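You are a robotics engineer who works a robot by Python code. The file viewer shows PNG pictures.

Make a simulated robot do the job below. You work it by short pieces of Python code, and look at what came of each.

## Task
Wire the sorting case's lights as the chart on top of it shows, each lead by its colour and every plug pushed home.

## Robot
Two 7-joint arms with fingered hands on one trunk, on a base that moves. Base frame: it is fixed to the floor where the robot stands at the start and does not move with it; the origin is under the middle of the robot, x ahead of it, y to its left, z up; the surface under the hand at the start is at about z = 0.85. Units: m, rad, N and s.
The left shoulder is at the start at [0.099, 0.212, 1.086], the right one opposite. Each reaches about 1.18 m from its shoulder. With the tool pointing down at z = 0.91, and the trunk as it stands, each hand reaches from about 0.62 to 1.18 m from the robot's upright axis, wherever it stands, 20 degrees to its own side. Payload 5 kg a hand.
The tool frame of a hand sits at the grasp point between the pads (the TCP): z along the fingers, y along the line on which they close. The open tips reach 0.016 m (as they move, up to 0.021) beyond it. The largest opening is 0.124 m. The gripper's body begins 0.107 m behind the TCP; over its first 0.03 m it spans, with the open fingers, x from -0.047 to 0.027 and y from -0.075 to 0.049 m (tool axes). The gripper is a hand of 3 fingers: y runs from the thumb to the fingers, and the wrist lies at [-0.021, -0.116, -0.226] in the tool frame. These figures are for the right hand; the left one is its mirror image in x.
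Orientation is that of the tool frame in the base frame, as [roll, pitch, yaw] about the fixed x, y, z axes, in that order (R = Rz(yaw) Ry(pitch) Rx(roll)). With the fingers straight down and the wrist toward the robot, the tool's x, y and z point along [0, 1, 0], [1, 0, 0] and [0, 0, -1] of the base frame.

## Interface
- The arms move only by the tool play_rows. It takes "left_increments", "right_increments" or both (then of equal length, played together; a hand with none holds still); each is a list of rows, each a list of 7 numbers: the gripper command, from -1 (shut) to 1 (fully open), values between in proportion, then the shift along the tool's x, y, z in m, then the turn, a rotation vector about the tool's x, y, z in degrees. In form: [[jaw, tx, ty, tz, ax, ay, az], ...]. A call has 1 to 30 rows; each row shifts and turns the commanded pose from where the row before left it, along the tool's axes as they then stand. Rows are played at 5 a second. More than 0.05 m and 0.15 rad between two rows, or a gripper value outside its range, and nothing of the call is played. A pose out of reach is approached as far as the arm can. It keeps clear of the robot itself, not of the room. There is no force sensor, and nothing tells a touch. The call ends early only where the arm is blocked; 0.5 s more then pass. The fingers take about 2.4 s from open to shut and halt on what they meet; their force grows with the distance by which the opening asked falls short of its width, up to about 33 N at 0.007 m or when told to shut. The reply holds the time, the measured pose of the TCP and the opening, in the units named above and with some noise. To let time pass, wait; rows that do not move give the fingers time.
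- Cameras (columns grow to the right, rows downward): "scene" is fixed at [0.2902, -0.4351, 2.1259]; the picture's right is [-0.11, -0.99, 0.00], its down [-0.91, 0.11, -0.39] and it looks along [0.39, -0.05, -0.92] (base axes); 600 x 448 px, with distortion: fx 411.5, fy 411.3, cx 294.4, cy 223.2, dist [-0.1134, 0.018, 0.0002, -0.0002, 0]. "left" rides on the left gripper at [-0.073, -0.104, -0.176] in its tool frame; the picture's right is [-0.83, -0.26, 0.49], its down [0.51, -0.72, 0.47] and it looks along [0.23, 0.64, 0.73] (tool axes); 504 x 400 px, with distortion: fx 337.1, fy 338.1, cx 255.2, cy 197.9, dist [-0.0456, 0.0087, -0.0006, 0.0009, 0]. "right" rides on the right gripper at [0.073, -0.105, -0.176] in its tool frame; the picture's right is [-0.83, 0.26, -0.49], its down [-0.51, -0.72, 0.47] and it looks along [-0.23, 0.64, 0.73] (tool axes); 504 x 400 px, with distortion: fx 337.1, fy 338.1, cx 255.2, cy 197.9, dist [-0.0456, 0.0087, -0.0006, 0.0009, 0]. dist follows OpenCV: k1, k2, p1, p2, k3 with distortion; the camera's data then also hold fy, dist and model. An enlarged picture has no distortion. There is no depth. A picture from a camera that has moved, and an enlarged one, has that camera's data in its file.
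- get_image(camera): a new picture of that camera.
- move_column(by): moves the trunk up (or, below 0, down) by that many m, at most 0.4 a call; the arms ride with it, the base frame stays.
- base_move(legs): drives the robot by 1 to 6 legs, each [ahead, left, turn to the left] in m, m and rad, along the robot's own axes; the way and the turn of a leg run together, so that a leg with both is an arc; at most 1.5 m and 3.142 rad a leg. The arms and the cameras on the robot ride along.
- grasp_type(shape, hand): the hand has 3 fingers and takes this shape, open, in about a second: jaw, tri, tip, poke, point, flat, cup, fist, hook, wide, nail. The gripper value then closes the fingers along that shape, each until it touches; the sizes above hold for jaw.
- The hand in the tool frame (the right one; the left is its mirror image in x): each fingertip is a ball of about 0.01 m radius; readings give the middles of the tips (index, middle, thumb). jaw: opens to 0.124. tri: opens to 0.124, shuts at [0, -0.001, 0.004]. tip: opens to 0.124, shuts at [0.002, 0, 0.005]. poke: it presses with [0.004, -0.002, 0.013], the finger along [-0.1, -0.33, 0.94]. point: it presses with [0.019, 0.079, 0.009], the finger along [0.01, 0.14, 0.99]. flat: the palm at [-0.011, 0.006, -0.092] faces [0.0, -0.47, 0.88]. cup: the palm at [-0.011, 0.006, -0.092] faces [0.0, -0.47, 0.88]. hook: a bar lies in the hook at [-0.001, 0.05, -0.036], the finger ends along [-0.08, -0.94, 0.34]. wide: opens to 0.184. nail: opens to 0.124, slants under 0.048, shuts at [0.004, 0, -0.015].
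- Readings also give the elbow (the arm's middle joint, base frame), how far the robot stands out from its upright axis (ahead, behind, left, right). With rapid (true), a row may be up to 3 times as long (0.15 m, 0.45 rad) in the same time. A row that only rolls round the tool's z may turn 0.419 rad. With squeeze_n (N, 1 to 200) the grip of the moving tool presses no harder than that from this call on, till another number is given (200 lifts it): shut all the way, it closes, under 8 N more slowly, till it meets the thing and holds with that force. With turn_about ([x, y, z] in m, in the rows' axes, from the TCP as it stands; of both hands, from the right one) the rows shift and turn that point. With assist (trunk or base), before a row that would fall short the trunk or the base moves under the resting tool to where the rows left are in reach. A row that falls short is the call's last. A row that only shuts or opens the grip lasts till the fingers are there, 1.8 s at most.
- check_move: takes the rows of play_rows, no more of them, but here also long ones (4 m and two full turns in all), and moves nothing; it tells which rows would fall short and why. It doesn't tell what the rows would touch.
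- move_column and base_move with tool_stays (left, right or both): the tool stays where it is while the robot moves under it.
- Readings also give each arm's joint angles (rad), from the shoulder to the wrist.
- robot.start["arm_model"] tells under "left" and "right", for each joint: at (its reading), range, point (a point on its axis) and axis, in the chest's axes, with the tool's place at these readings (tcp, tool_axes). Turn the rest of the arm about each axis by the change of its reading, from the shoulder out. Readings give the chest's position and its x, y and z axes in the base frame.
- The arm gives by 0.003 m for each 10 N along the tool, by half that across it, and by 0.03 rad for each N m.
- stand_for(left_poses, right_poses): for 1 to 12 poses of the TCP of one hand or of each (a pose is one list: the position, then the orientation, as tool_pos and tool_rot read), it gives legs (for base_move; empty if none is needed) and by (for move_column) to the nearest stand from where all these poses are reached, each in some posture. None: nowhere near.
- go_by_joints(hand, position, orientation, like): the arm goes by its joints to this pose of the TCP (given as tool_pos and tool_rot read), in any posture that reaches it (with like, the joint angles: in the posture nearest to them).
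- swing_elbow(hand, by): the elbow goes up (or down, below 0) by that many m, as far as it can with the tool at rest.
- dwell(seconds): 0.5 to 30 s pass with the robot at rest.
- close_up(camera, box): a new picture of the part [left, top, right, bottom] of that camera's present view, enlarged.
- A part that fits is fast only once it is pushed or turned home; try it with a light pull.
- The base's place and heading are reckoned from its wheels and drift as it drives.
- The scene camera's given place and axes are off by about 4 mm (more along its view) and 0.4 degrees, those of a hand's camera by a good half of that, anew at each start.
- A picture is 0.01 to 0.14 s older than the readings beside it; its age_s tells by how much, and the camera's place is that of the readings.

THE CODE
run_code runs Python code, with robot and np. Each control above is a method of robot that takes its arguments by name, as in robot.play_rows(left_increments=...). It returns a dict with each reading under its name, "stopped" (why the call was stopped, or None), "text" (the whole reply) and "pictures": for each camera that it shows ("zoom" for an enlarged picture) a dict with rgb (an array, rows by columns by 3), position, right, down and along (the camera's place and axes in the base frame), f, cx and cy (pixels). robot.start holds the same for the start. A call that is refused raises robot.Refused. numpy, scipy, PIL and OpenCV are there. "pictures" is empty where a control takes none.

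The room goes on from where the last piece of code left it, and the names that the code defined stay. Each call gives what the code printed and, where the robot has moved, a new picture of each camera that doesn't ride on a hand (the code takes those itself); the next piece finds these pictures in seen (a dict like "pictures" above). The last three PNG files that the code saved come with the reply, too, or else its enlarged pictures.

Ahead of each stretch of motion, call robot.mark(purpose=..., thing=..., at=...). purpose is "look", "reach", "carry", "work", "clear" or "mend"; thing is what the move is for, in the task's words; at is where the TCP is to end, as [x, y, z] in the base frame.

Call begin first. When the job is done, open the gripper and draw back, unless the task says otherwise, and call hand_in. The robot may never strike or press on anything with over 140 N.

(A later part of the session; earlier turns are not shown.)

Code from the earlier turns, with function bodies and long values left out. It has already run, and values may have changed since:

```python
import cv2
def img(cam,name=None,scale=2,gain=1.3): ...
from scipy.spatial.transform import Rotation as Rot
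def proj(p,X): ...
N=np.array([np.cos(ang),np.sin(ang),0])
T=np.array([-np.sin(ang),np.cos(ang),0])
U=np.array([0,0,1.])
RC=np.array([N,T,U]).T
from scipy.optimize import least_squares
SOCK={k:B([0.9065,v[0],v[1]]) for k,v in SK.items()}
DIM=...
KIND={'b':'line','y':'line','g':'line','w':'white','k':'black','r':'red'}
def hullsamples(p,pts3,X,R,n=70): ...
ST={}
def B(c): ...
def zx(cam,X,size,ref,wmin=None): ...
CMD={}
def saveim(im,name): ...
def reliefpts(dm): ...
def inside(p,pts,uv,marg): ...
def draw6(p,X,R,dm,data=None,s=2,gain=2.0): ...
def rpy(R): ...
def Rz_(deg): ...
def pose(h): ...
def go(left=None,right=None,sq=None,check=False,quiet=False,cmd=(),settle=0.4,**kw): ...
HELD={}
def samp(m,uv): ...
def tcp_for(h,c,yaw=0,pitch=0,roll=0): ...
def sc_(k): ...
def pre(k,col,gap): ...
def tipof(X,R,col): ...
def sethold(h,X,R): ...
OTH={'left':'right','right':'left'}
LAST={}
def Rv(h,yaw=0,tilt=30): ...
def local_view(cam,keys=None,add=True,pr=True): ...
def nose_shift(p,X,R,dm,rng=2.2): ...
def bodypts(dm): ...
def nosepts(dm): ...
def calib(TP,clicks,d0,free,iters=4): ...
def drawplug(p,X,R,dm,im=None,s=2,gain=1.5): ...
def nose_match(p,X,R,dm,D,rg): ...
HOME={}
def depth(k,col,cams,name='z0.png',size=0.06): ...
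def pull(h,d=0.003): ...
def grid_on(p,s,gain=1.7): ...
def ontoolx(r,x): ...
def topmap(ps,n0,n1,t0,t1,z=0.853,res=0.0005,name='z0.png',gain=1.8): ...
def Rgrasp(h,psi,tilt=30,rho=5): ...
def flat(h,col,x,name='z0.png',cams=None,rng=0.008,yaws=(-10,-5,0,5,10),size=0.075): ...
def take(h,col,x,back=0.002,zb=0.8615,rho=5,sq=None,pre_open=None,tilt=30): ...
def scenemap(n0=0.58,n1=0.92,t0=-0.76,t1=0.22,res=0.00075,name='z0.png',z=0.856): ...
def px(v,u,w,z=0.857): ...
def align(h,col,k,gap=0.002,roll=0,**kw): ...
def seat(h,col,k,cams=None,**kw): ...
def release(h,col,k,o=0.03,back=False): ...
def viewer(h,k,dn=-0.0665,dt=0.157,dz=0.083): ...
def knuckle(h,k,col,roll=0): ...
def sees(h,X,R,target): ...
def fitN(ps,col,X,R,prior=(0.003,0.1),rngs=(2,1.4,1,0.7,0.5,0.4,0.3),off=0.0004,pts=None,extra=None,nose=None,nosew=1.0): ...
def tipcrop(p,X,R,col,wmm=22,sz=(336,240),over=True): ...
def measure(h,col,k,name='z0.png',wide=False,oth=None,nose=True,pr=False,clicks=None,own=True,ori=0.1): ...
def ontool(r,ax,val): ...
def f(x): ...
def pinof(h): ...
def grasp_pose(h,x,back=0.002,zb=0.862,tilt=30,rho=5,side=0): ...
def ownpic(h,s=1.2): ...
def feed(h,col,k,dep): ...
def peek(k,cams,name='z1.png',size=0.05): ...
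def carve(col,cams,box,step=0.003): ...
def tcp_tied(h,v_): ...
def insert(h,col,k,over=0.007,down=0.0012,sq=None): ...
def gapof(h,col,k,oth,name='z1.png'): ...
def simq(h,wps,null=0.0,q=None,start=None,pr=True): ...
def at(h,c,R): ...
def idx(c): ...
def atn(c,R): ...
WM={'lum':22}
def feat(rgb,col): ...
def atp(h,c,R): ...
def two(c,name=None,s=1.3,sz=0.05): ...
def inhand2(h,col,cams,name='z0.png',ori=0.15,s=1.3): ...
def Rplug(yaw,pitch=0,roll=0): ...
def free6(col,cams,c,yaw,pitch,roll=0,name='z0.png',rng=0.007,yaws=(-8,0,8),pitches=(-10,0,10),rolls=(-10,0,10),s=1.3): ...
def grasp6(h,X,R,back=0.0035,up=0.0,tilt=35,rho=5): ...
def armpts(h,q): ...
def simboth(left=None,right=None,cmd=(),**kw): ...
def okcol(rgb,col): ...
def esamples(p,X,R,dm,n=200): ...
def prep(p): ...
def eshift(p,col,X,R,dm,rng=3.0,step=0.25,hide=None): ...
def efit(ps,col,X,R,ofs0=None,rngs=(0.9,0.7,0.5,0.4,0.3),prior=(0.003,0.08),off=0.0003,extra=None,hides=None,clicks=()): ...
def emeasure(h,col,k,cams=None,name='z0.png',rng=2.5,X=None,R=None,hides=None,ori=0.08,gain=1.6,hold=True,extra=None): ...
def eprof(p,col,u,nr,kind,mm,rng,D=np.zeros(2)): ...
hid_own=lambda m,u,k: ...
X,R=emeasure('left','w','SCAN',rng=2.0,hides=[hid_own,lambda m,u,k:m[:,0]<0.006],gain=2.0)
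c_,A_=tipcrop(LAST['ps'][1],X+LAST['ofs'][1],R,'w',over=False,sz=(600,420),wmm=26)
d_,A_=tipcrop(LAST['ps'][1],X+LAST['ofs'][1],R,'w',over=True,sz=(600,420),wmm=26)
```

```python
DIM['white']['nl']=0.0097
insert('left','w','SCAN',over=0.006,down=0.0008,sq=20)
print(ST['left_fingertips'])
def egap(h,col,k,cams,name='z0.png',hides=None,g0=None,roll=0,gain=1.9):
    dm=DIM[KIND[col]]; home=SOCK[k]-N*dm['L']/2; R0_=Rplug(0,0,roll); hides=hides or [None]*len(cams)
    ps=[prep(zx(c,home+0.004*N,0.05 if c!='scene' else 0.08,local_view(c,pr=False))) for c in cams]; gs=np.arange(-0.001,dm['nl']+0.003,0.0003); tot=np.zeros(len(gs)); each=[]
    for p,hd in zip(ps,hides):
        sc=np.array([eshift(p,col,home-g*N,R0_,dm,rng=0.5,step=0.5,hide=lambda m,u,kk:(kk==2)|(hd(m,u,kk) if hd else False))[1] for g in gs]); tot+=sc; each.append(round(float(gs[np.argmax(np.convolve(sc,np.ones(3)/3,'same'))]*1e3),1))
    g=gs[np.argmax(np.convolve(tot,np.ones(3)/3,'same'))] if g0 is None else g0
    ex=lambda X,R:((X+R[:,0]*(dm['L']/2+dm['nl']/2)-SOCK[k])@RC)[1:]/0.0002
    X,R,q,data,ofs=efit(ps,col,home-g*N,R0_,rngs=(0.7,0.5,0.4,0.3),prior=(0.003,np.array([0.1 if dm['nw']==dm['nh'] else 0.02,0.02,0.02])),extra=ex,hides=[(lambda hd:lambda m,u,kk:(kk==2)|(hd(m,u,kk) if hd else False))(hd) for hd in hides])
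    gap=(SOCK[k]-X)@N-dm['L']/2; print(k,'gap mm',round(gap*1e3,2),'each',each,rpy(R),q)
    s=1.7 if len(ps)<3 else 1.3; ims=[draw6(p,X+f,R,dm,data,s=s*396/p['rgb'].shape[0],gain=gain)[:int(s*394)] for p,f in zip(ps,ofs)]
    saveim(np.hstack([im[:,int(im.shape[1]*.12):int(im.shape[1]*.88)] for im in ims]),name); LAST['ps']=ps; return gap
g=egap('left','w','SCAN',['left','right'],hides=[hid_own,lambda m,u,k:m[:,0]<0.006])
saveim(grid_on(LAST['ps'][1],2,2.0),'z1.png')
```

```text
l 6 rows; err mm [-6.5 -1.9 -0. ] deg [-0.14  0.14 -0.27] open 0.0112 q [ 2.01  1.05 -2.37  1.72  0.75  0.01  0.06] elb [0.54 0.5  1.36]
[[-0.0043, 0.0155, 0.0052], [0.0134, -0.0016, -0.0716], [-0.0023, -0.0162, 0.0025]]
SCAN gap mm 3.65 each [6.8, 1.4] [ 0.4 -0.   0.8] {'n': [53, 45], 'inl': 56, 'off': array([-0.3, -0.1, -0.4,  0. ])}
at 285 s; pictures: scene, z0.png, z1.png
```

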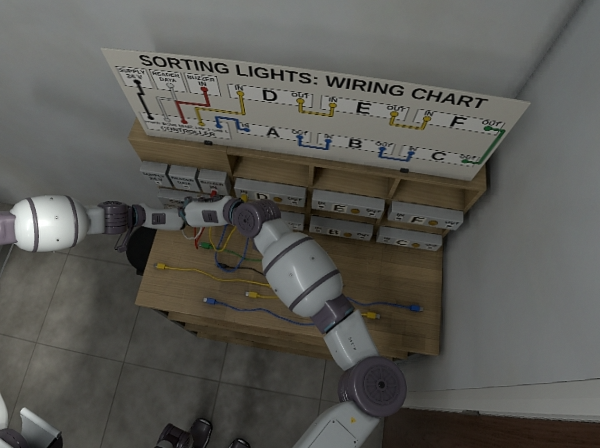

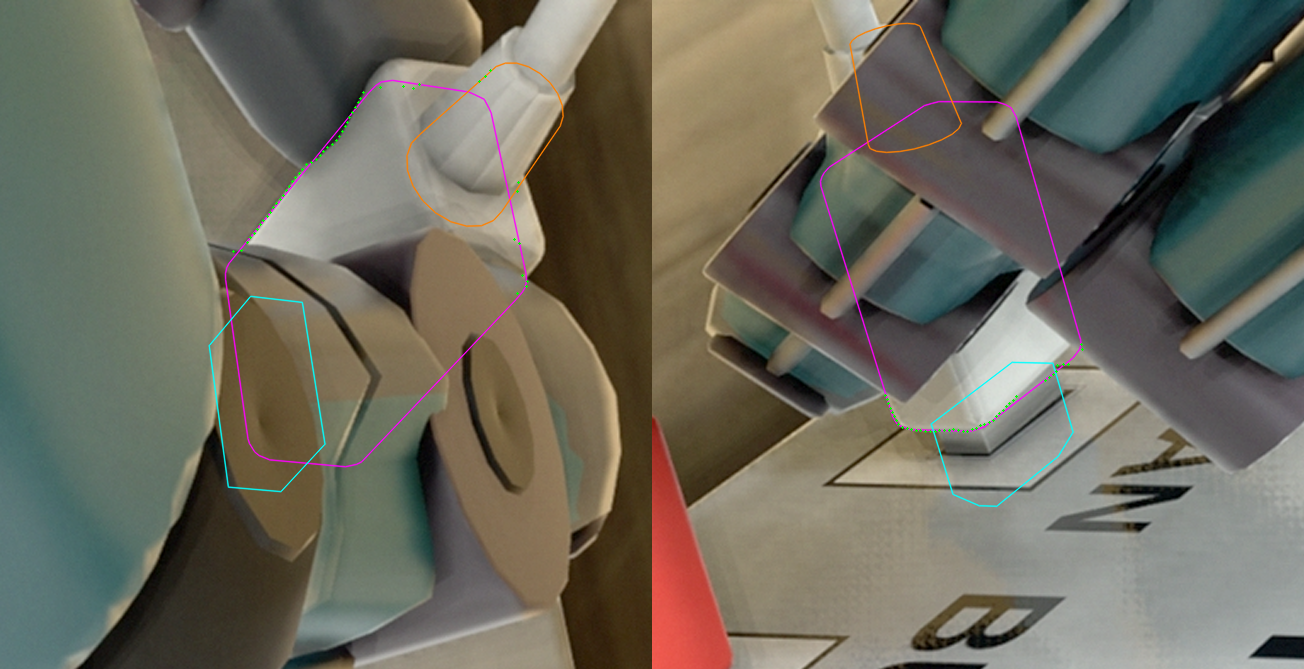

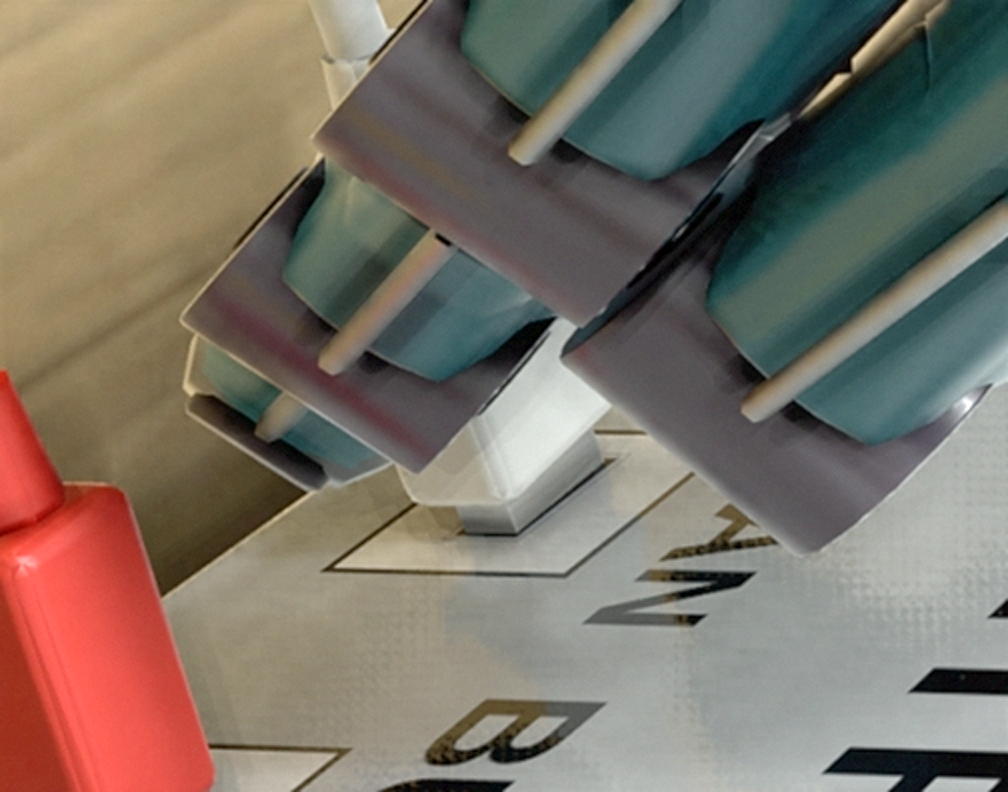

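```python
def eskew(h,col,k,cams,g0,hides=None,name='z0.png',gain=1.9,ang=(-6,-3,0,3,6),roll=0):
    dm=DIM[KIND[col]]; hides=hides or [None]*len(cams); hs=[(lambda hd:lambda m,u,kk:(kk==2)|(hd(m,u,kk) if hd else False))(hd) for hd in hides]
    ps=[prep(zx(c,SOCK[k]-N*(dm['L']/2+g0-0.002),0.05 if c!='scene' else 0.08,local_view(c,pr=False))) for c in cams]; c=[]
    for g in g0+np.arange(-0.0015,0.0016,0.0005):
        for y_ in ang:
            for p_ in ang:
                R=Rplug(y_,p_,roll); X=SOCK[k]+0.002*N-R[:,0]*(dm['L']/2+g+0.002)
                c.append((sum(eshift(p,col,X,R,dm,rng=0.3,step=0.3,hide=hd)[1] for p,hd in zip(ps,hs)),X,R))
    s_,X,R=max(c,key=lambda t:t[0])
    ex=lambda X,R:((X+R[:,0]*((SOCK[k]+0.002*N-X)@N/(R[:,0]@N))-SOCK[k])@RC)[1:]/0.0003
    X,R,q,data,ofs=efit(ps,col,X,R,rngs=(0.8,0.6,0.4,0.3),prior=(0.003,np.array([0.1 if dm['nw']==dm['nh'] else 0.04,0.06,0.06])),extra=ex,hides=hs)
    gap=(SOCK[k]-X)@N-dm['L']/2; print(k,'gap mm',round(gap*1e3,2),rpy(R),'centre off',((X-SOCK[k])@RC*1e3)[1:].round(1),q)
    s=1.7 if len(ps)<3 else 1.3; ims=[draw6(p,X+f,R,dm,data,s=s*396/p['rgb'].shape[0],gain=gain)[:int(s*394)] for p,f in zip(ps,ofs)]
    saveim(np.hstack([im[:,int(im.shape[1]*.12):int(im.shape[1]*.88)] for im in ims]),name); LAST['ps']=ps; return gap,X,R
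hid_v=lambda m,u,k:m[:,0]<0.006
g,X,R=eskew('left','w','SCAN',['left','right'],0.0042,hides=[hid_own,hid_v])
```

```text
SCAN gap mm 3.97 [ 0.9 -2.2  6.5] centre off [-2.  -0.6] {'n': [64, 53], 'inl': 95, 'off': array([-0.2,  0.1,  0.1, -0.3])}
at 285 s; pictures: z0.png
```

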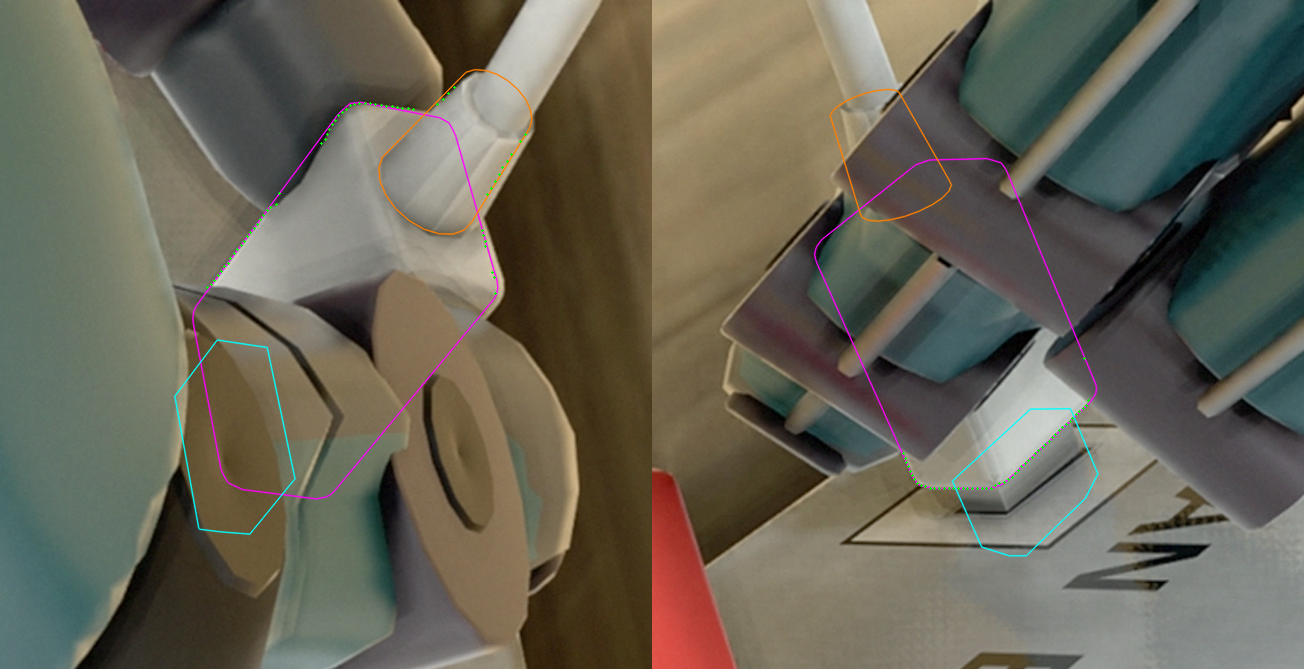

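```python
def nudge(h,d,yaw=0,pitch=0,roll=0,v=0.0015,sq=None):
    X,R=CMD[h]; P=X+R@pinof(h); R2=RC@Rot.from_euler('xyz',[roll,pitch,yaw],degrees=True).as_matrix()@RC.T@R
    go(**{h:[(P+RC@np.array(d)-R2@pinof(h),R2)]},v=v,w=0.03,cmd=(h,),ease=False,sq=sq)
nudge('left',[0.002,0.003,0.0004],yaw=-3,sq=22)
print(ST['left_fingertips'])
g,X,R=eskew('left','w','SCAN',['left','right'],0.0015,hides=[hid_own,hid_v],ang=(-3,0,3)); saveim(grid_on(LAST['ps'][1],2,2.0),'z1.png')
```

```text
l 3 rows; err mm [-6.  -2.5  0.4] deg [ 0.25  0.45 -0.52] open 0.011 q [ 2.09  0.99 -2.5   1.69  0.74  0.11  0.09] elb [0.54 0.48 1.38]
[[-0.0018, 0.0154, 0.0044], [0.0134, -0.0016, -0.0716], [-0.0019, -0.0151, 0.0026]]
SCAN gap mm 0.16 [-1.1 -1.7  0.4] centre off [ 0.  -0.5] {'n': [67, 65], 'inl': 100, 'off': array([ 0.1,  0. ,  0.1, -0. ])}
at 286 s; pictures: scene, z0.png, z1.png
```

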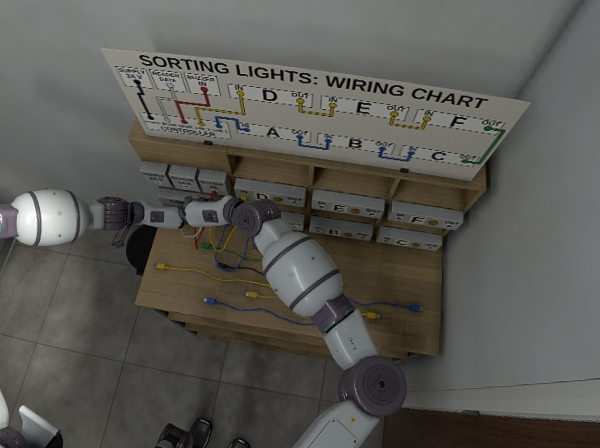

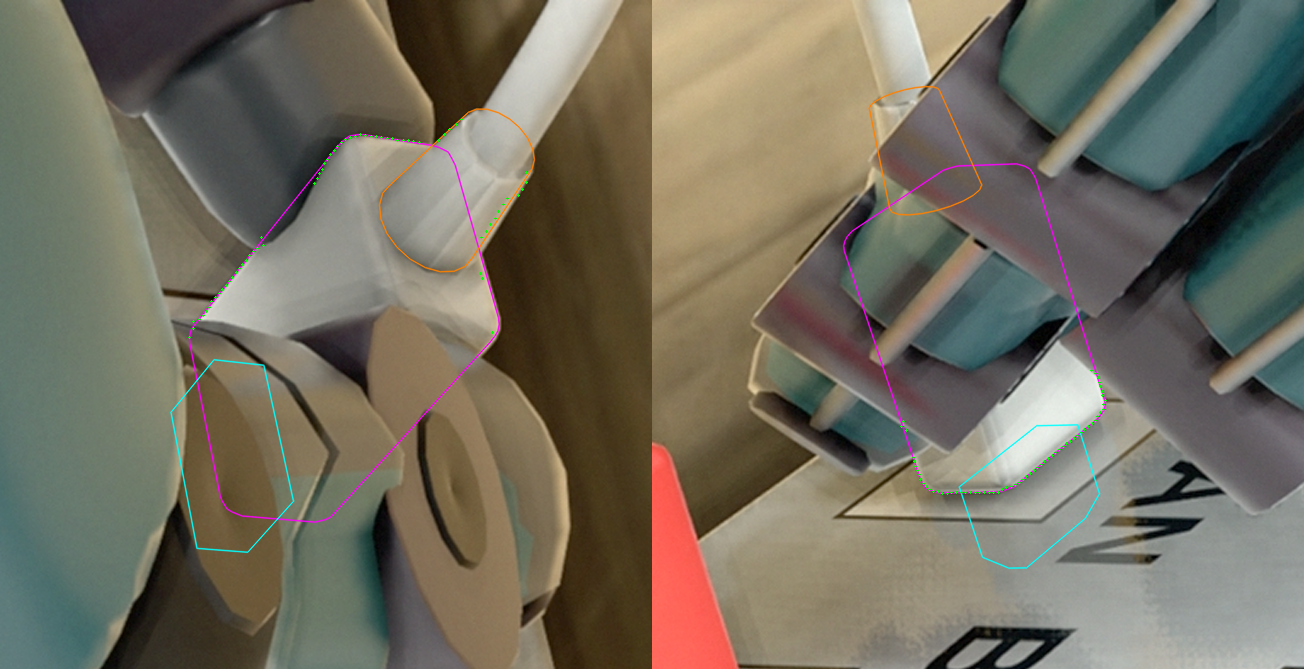

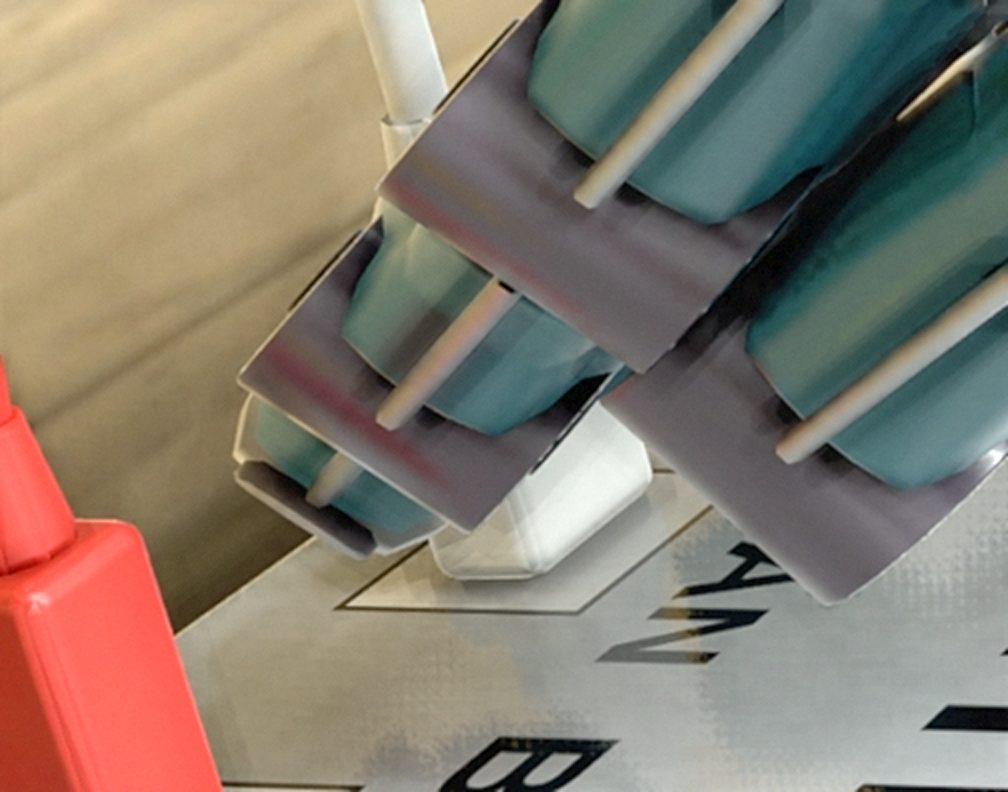

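```python
X,R=HOME['left']; HOME['left']=(X+0.0007*T,R)
pull('left',0.0025)
g,X,R=eskew('left','w','SCAN',['left','right'],0.001,hides=[hid_own,hid_v],ang=(-3,0,3))
```

```text
l 3 rows; err mm [ 4.2  1.  -1.1] deg [ 0.31  0.24 -0.23] open 0.0105 q [ 2.02  1.05 -2.38  1.73  0.75  0.01  0.06] elb [0.53 0.5  1.37]
SCAN gap mm 0.18 [ 2.1 -0.3 -1.1] centre off [ 0.4 -0.1] {'n': [58, 64], 'inl': 106, 'off': array([ 0.1, -0. ,  0.1,  0. ])}
at 287 s; pictures: scene, z0.png
```

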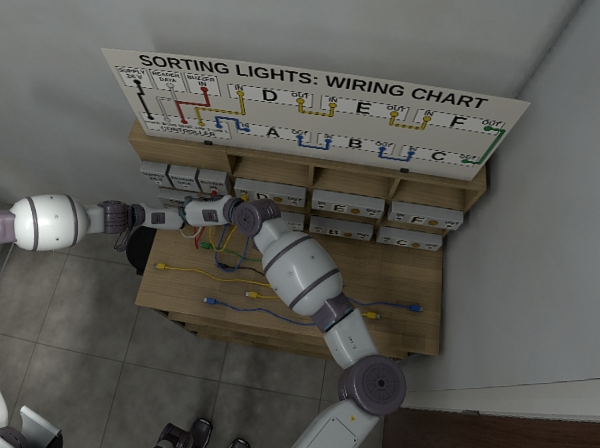

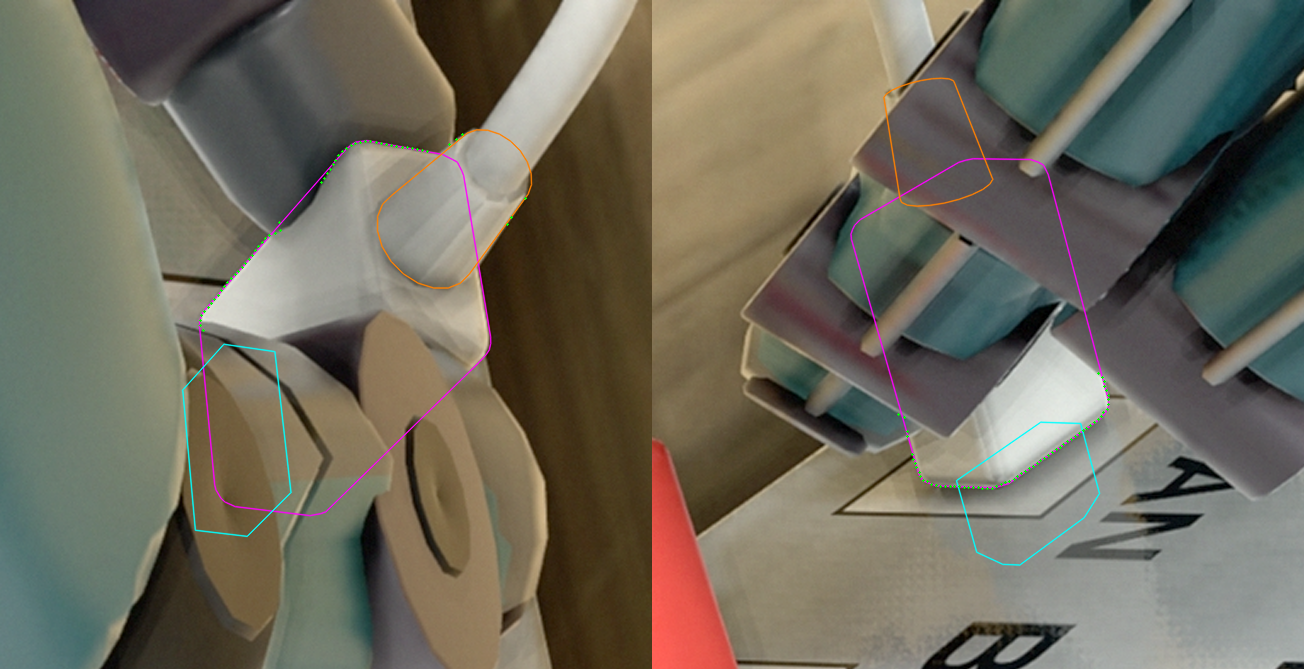

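```python
Xh,Rh=HOME['left']
VL=at('left',[0.862,0.205,1.215],Rv('left',-33,53))
Lw=[(Xh-0.04*Rh[:,2],Rh),at('left',[0.845,0.17,1.00],Rv('left',-6,40)),at('left',[0.85,0.21,1.12],Rv('left',-22,48)),VL]
Rw=[(CMD['right'][0],CMD['right'][1]),tcp_for('right',[0.850,0.005,1.115],yaw=20),tcp_for('right',[0.858,0.045,1.095],yaw=8),tcp_for('right',pre('READ','w',0.008))]
simboth(Lw,Rw); print(sees('left',*VL,SOCK['READ']))
go(Lw,Rw,check=True);
```

```text
1: gap 0.110(8,11) wall 0.207 chord 0.257 marg 0.17 0.77 q6 0.00 -0.65
2: gap 0.101(8,11) wall 0.208 chord 0.244 marg 0.15 0.78 q6 -0.02 -0.65
3: gap 0.091(8,11) wall 0.208 chord 0.225 marg 0.10 0.79 q6 -0.04 -0.65
4: gap 0.057(8,9) wall 0.207 chord 0.216 marg 0.00! 0.79 q6 -0.01 -0.61
5: gap 0.038(9,8) wall 0.208 chord 0.214 marg 0.00! 0.79 q6 0.03 -0.58
6: gap 0.152(11,6) wall 0.209 chord 0.211 marg 0.00! 0.79 q6 0.06 -0.54
7: gap 0.091(9,9) wall 0.210 chord 0.202 marg 0.03 0.78 q6 0.28 -0.47
8: gap 0.081(9,9) wall 0.215 chord 0.192 marg 0.14 0.77 q6 0.40 -0.39
9: gap 0.075(9,9) wall 0.223 chord 0.184 marg 0.22 0.75 q6 0.50 -0.31
10: gap 0.074(9,9) wall 0.234 chord 0.178 marg 0.28 0.72 q6 0.59 -0.24
11: gap 0.080(9,9) wall 0.241 chord 0.175 marg 0.33 0.70 q6 0.66 -0.24
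12: gap 0.085(9,8) wall 0.247 chord 0.179 marg 0.38 0.69 q6 0.73 -0.32
13: gap 0.094(9,8) wall 0.254 chord 0.188 marg 0.42 0.68 q6 0.80 -0.37
14: gap 0.103(9,8) wall 0.259 chord 0.196 marg 0.46 0.67 q6 0.84 -0.41
15: gap 0.106(9,8) wall 0.261 chord 0.200 marg 0.48 0.66 q6 0.86 -0.42
15: gap 0.106(9,8) wall 0.261 chord 0.200 marg 0.48 0.66 q6 0.86 -0.42
clear 33 mm, px 339,232, dist 0.41, az -66, el 28
15 rows: every row is in reach
left fingertips at the last pose, as now bent (base frame): [[0.866, -0.04, 1.212], [0.844, 0.01, 1.271], [0.889, -0.021, 1.218]]
right fingertips at the last pose, as now bent (base frame): [[0.859, -0.153, 1.077], [0.822, -0.168, 1.125], [0.85, -0.184, 1.076]]
at 287 s; pictures: scene
```

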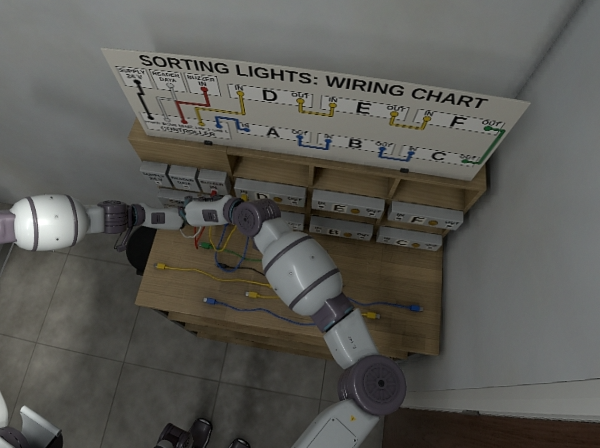

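```python
X,R=release('left','w','SCAN',o=0.028)
go(left=[(X-0.04*R[:,2],R,None,0.015)],ease=False,settle=0.0,quiet=True)
robot.mark(purpose='carry',thing='white plug to READER DATA',at=Rw[-1][0].tolist())
go(Lw[1:],Rw[1:],cmd=('left','right'),settle=0.5)
img('left','z1.png',2,1.5)
Xt,Rt=pose('right'); X=Xt+Rt@HELD['right'][0]; R=Rt@HELD['right'][1]
ps=[zx('right',X,0.05,local_view('right')),zx('left',X+0.01*N,0.06,local_view('left')),zx('scene',X+0.01*N,0.08,local_view('scene'))]
saveim(np.hstack([draw6(p,X,R,DIM['white'],None,s=1.3,gain=1.7)[:514] for p in ps[:2]]),'z0.png'); saveim(draw6(ps[2],X,R,DIM['white'],None,s=2,gain=1.5),'z2.png')
```

```text
l 13 rows; err mm [-1.9  0.6 -0.7] deg [-0.27 -0.24  0.51] open 0.0273 q [ 0.85  1.28 -0.33  1.76  2.12 -1.09 -1.97] elb [0.4  0.59 1.24]
r 13 rows; err mm [ 0.6 -0.8  0.4] deg [ 0.11 -0.13 -0.02] open 0.0106 q [ 1.64  0.26 -1.59  1.57  0.88 -0.41 -0.45] elb [ 0.47 -0.43  1.25]
   right tie POW[-1.1  1. ] SCAN[-0.9  1. ] BUZZ[-0.8  1. ] bad []
   left tie SUP[-0.3 -0.1] READ[-0.2  0.3] BZR[-0.1  0.6] SCAN[-0.9 -0.2] bad []
   scene tie SUP[0. 0.] READ[ 0.  -0.2] BZR[0. 0.] Din[ 0. -0.] Dout[-0.   0.1] Ein[-0.  -0.2] Eout[-0.1  0.1] Fin[-0.2 -0.2] Fout[-0.2 -0.2] Aout[0.1 0. ] Bin[ 0.1 -0.4] Cin[-0.  -0.1] Cout[ 0.1 -0.1] bad []
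at 297 s; pictures: scene, z1.png, z0.png, z2.png
```

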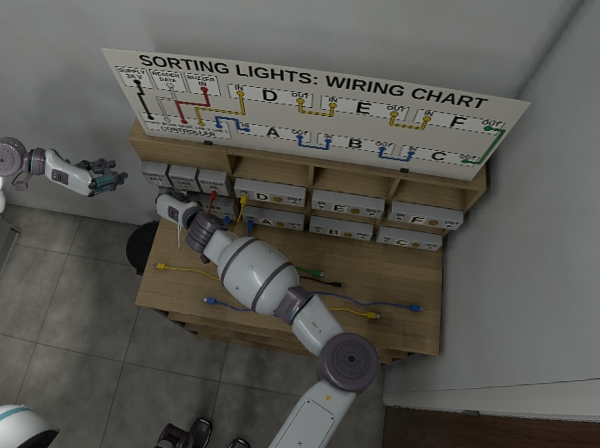

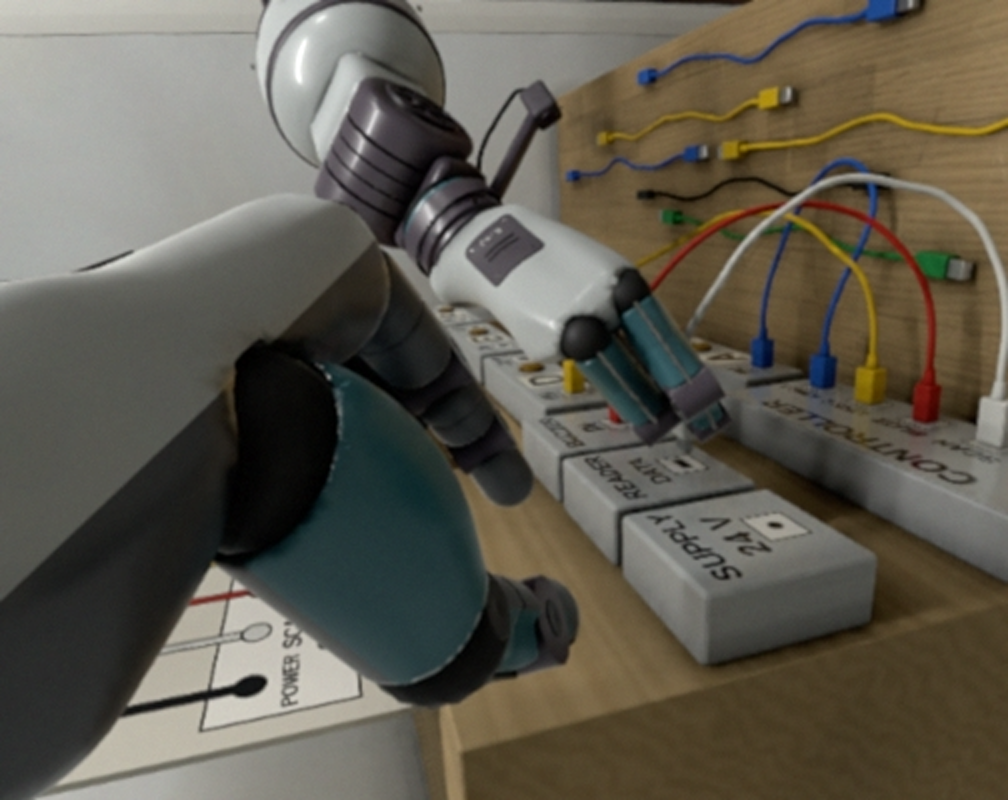

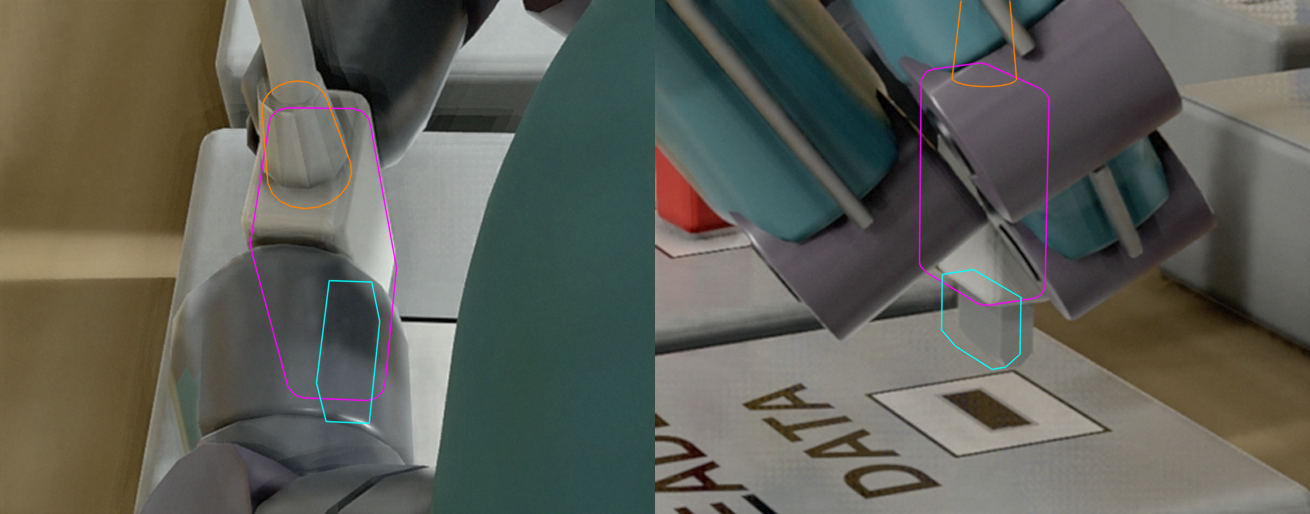

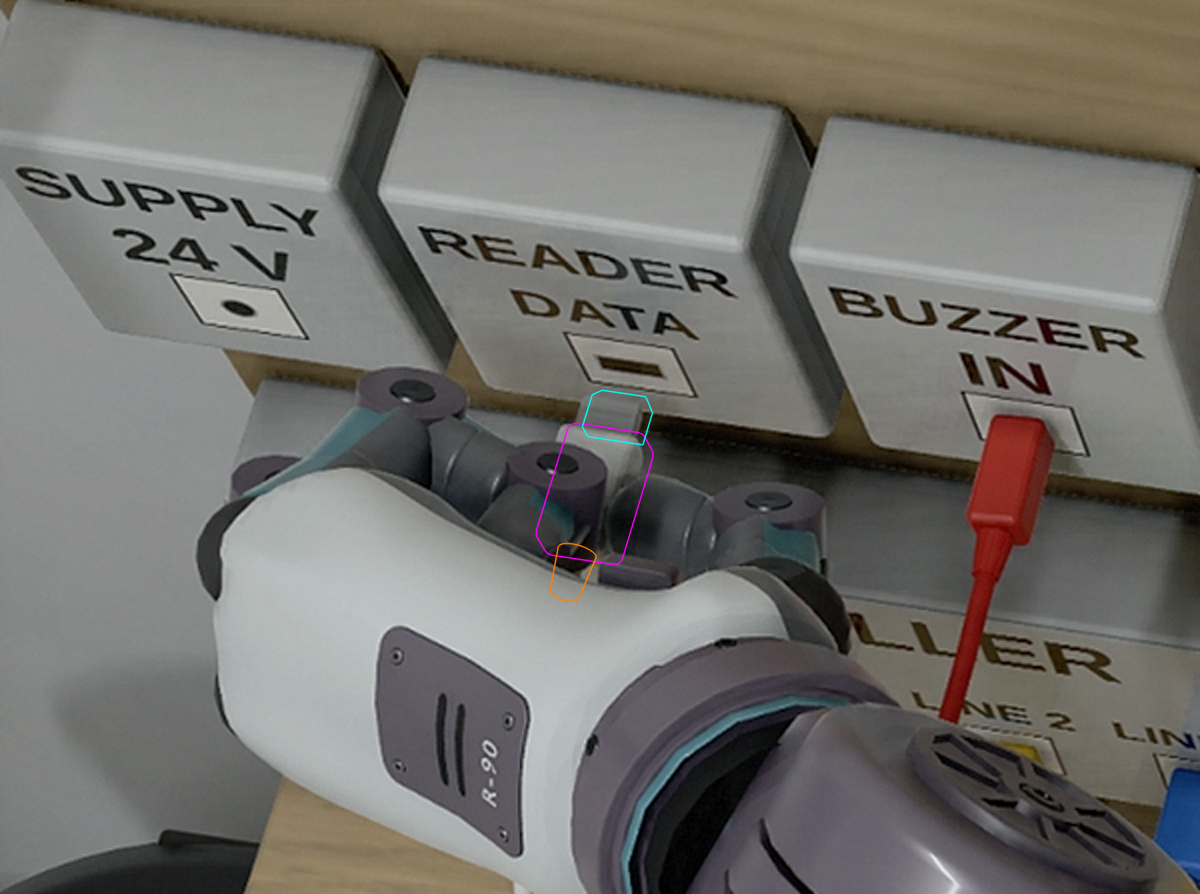

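```python
hid_r=lambda m,u,k:(k==2)|((m[:,0]>-0.011)&(m[:,2]<0))|((m[:,0]>0.011)&(m[:,1]<0.005))
hid_v2=lambda m,u,k:(m[:,0]<0.011)
WM['lum']=34
X,R=emeasure('right','w','READ',cams=['right','left','scene'],rng=2.5,hides=[hid_r,hid_v2,lambda m,u,k:m[:,0]<0.006],gain=1.8)
def crops(X,R,col,name='z1.png',wmm=26):
    out=[]
    for p,f in list(zip(LAST['ps'],LAST['ofs']))[1:]:
        out.append(np.hstack([tipcrop(p,X+f,R,col,over=o,sz=(560,380),wmm=wmm)[0] for o in(False,True)]))
    saveim(np.vstack(out),name)
crops(X,R,'w')
```

```text
shifts [([-0.25, -2.0], 0.68), ([1.75, 0.25], 0.51), ([-2.0, 1.0], 0.72)]
r READ plug [ 4.4 -0.1 -0.5] tip-sock [-7.9  1.  -0.4] gap 17.6 tips [[-3.2, 14.7, 0.2], [-3.3, -17.7, 1.4]] {'n': [77, 82, 94], 'inl': 205, 'off': array([ 0.2,  0.1,  0.2,  0.1, -0.1,  0.1])}
at 297 s; pictures: z0.png, z1.png
```

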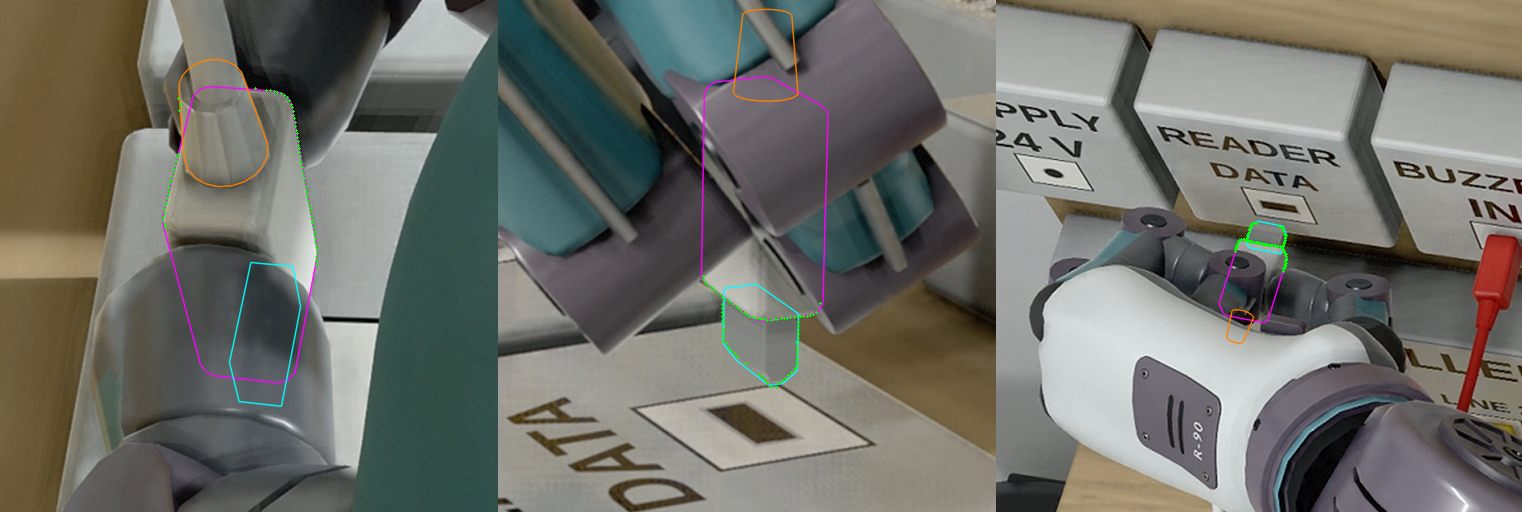

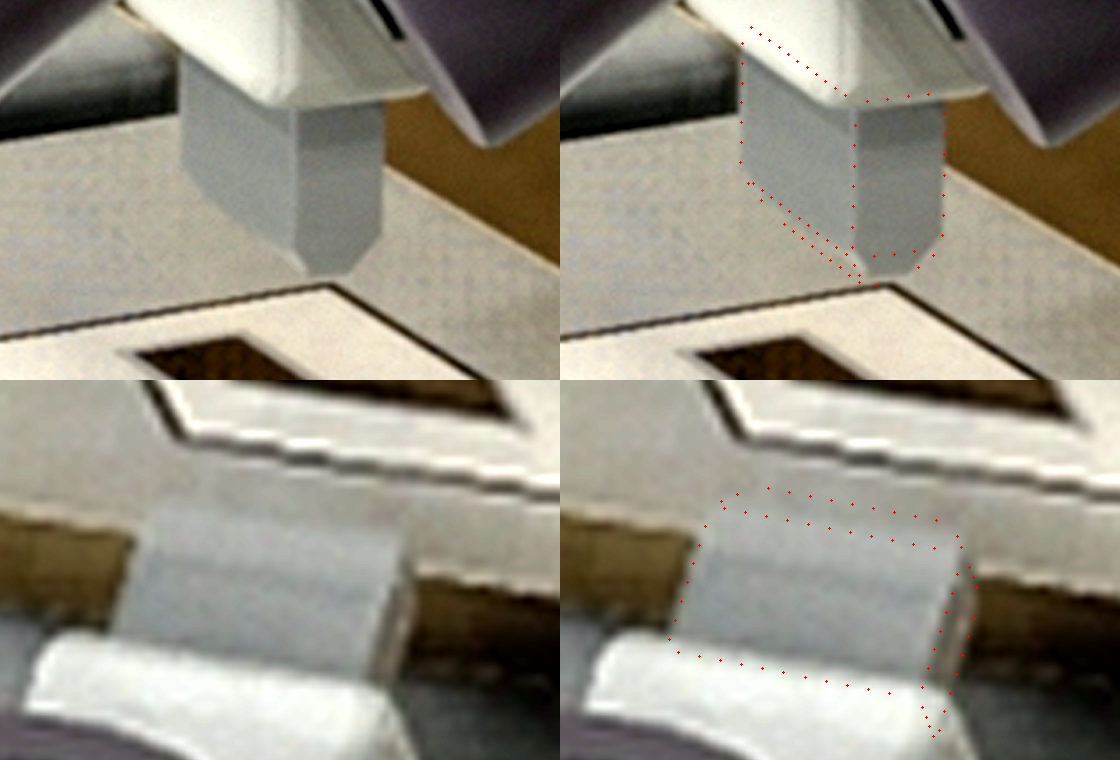

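```python
DIM['white'].update(nl=0.0094,cw=0.0005,cl=0.0018)
robot.mark(purpose='work',thing='white plug into READER DATA',at=tcp_for('right',pre('READ','w',-0.0094))[0].tolist())
go(right=[tcp_for('right',pre('READ','w',0.0016))],v=0.003,w=0.03)
X,R=emeasure('right','w','READ',cams=['right','left','scene'],rng=2.0,hides=[hid_r,hid_v2,lambda m,u,k:m[:,0]<0.006],gain=1.8); crops(X,R,'w')
```

```text
r 4 rows; err mm [-1.2  0.  -0.1] deg [-0.05  0.22 -0.08] open 0.0106 q [ 1.7   0.24 -1.64  1.55  0.95 -0.44 -0.5 ] elb [ 0.48 -0.43  1.27]
  shifts [([1.0, 0.25], 0.92), ([-1.0, 0.25], 0.51), ([0.25, -0.5], 0.78)]
r READ plug [-0.   0.2  0.1] tip-sock [-2.6 -0.4  0.9] gap 12.04 tips [[-3.3, 15.2, -0.8], [-3.5, -17.3, 0.4]] {'n': [80, 75, 100], 'inl': 196, 'off': array([ 0.1, -0.3,  0. ,  0.2,  0.2,  0.1])}
at 298 s; pictures: scene, z0.png, z1.png
```

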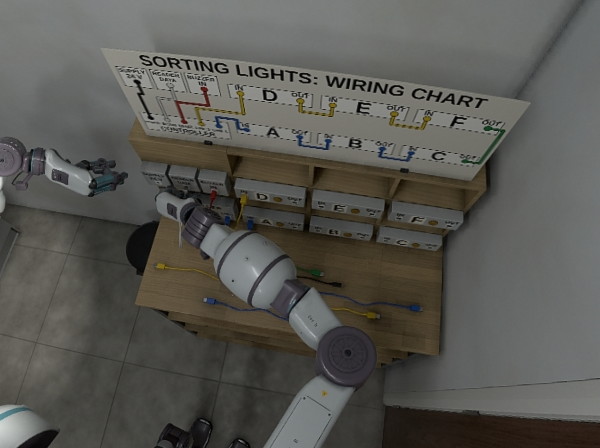

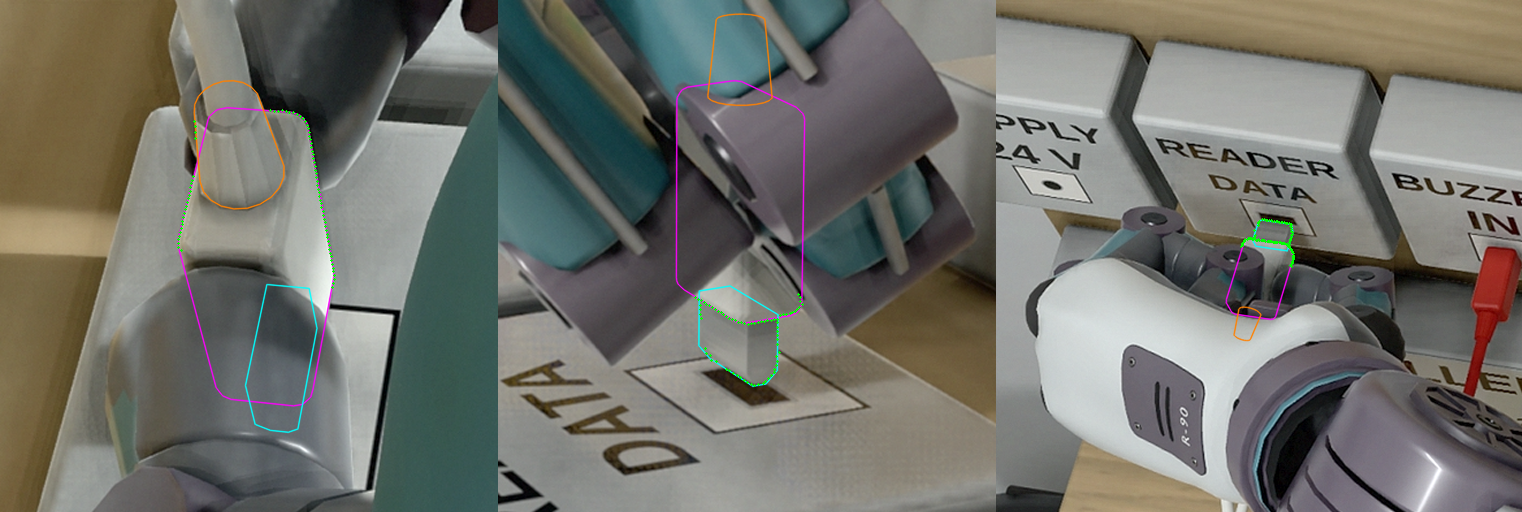

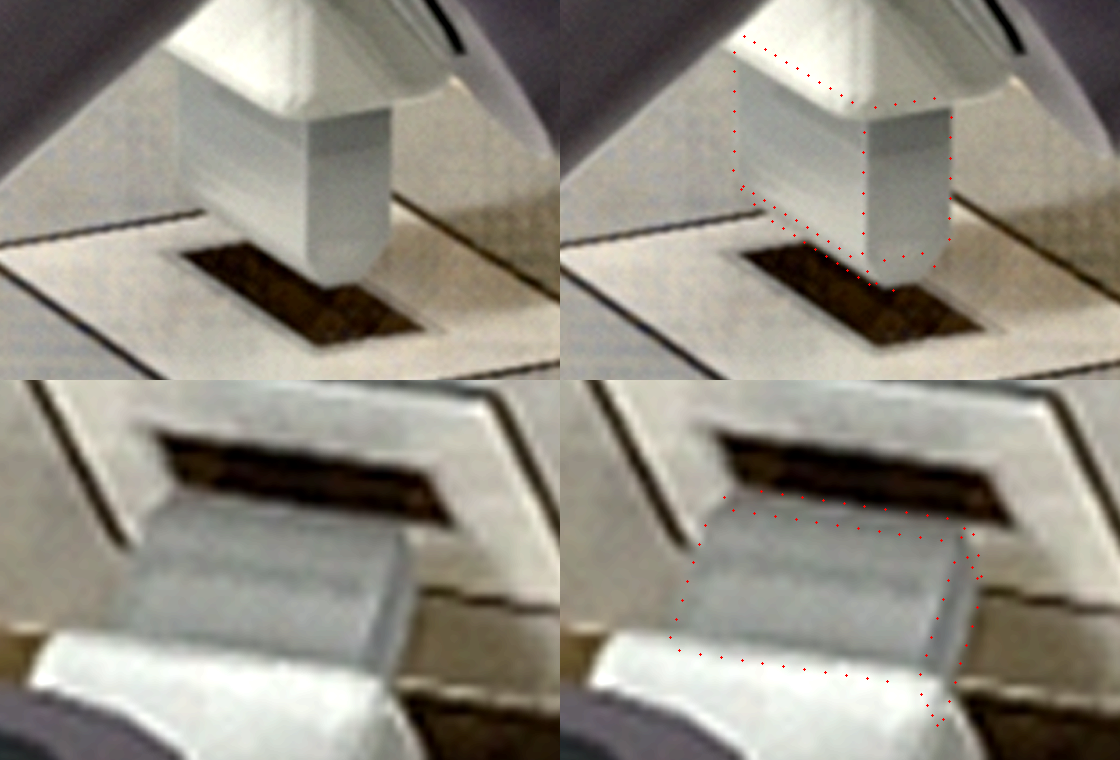

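```python
def insert2(h,col,k,over=0.007,down=0.0008,side=0.0015,yaw=1.5,sq=None):
    dm=DIM[KIND[col]]; e=(tipof(LAST['X'],LAST['R'],col)-SOCK[k])@RC; X,R=pose(h); s=1 if h=='left' else -1
    X1=X-e[1]*T-e[2]*U; dn=-e[0]; R2=Rz_(-s*yaw)@R; X2=X1+R@pinof(h)-R2@pinof(h)
    wp=[(X1+max(dn-0.0012,0.0003)*N,R,None,0.002),(X1+(dn+0.004)*N,R,None,0.0025),(X2+(dn+dm['nl']+over)*N-down*U+s*side*T,R2,None,0.003)]
    go(**{h:wp},ease=False,sq=sq); HOME[h]=(X1+(dn+dm['nl'])*N,R)
insert2('right','w','READ',over=0.007,down=0.0008,side=0.0015,sq=20)
print(ST['right_fingertips'])
g,X,R=eskew('right','w','READ',['right','left','scene'],0.0015,hides=[hid_r,hid_v2,lambda m,u,k:m[:,0]<0.006],ang=(-3,0,3)); saveim(grid_on(LAST['ps'][1],2,1.8),'z1.png')
```

```text
r 8 rows; err mm [-5.5  0.5  1.1] deg [ 0.14 -0.1   0.12] open 0.0112 q [ 1.75  0.22 -1.71  1.49  1.08 -0.36 -0.59] elb [ 0.49 -0.42  1.3 ]
[[0.0066, 0.0124, -0.0154], [-0.0122, -0.0027, -0.0704], [0.0048, -0.018, -0.0173]]
READ gap mm 1.02 [ 1.3 -0.1  2.4] centre off [-0.9 -0.1] {'n': [83, 33, 20], 'inl': 119, 'off': array([ 0. ,  0.2,  0.1, -0. ,  0.1,  0.1])}
at 300 s; pictures: scene, z0.png, z1.png
```

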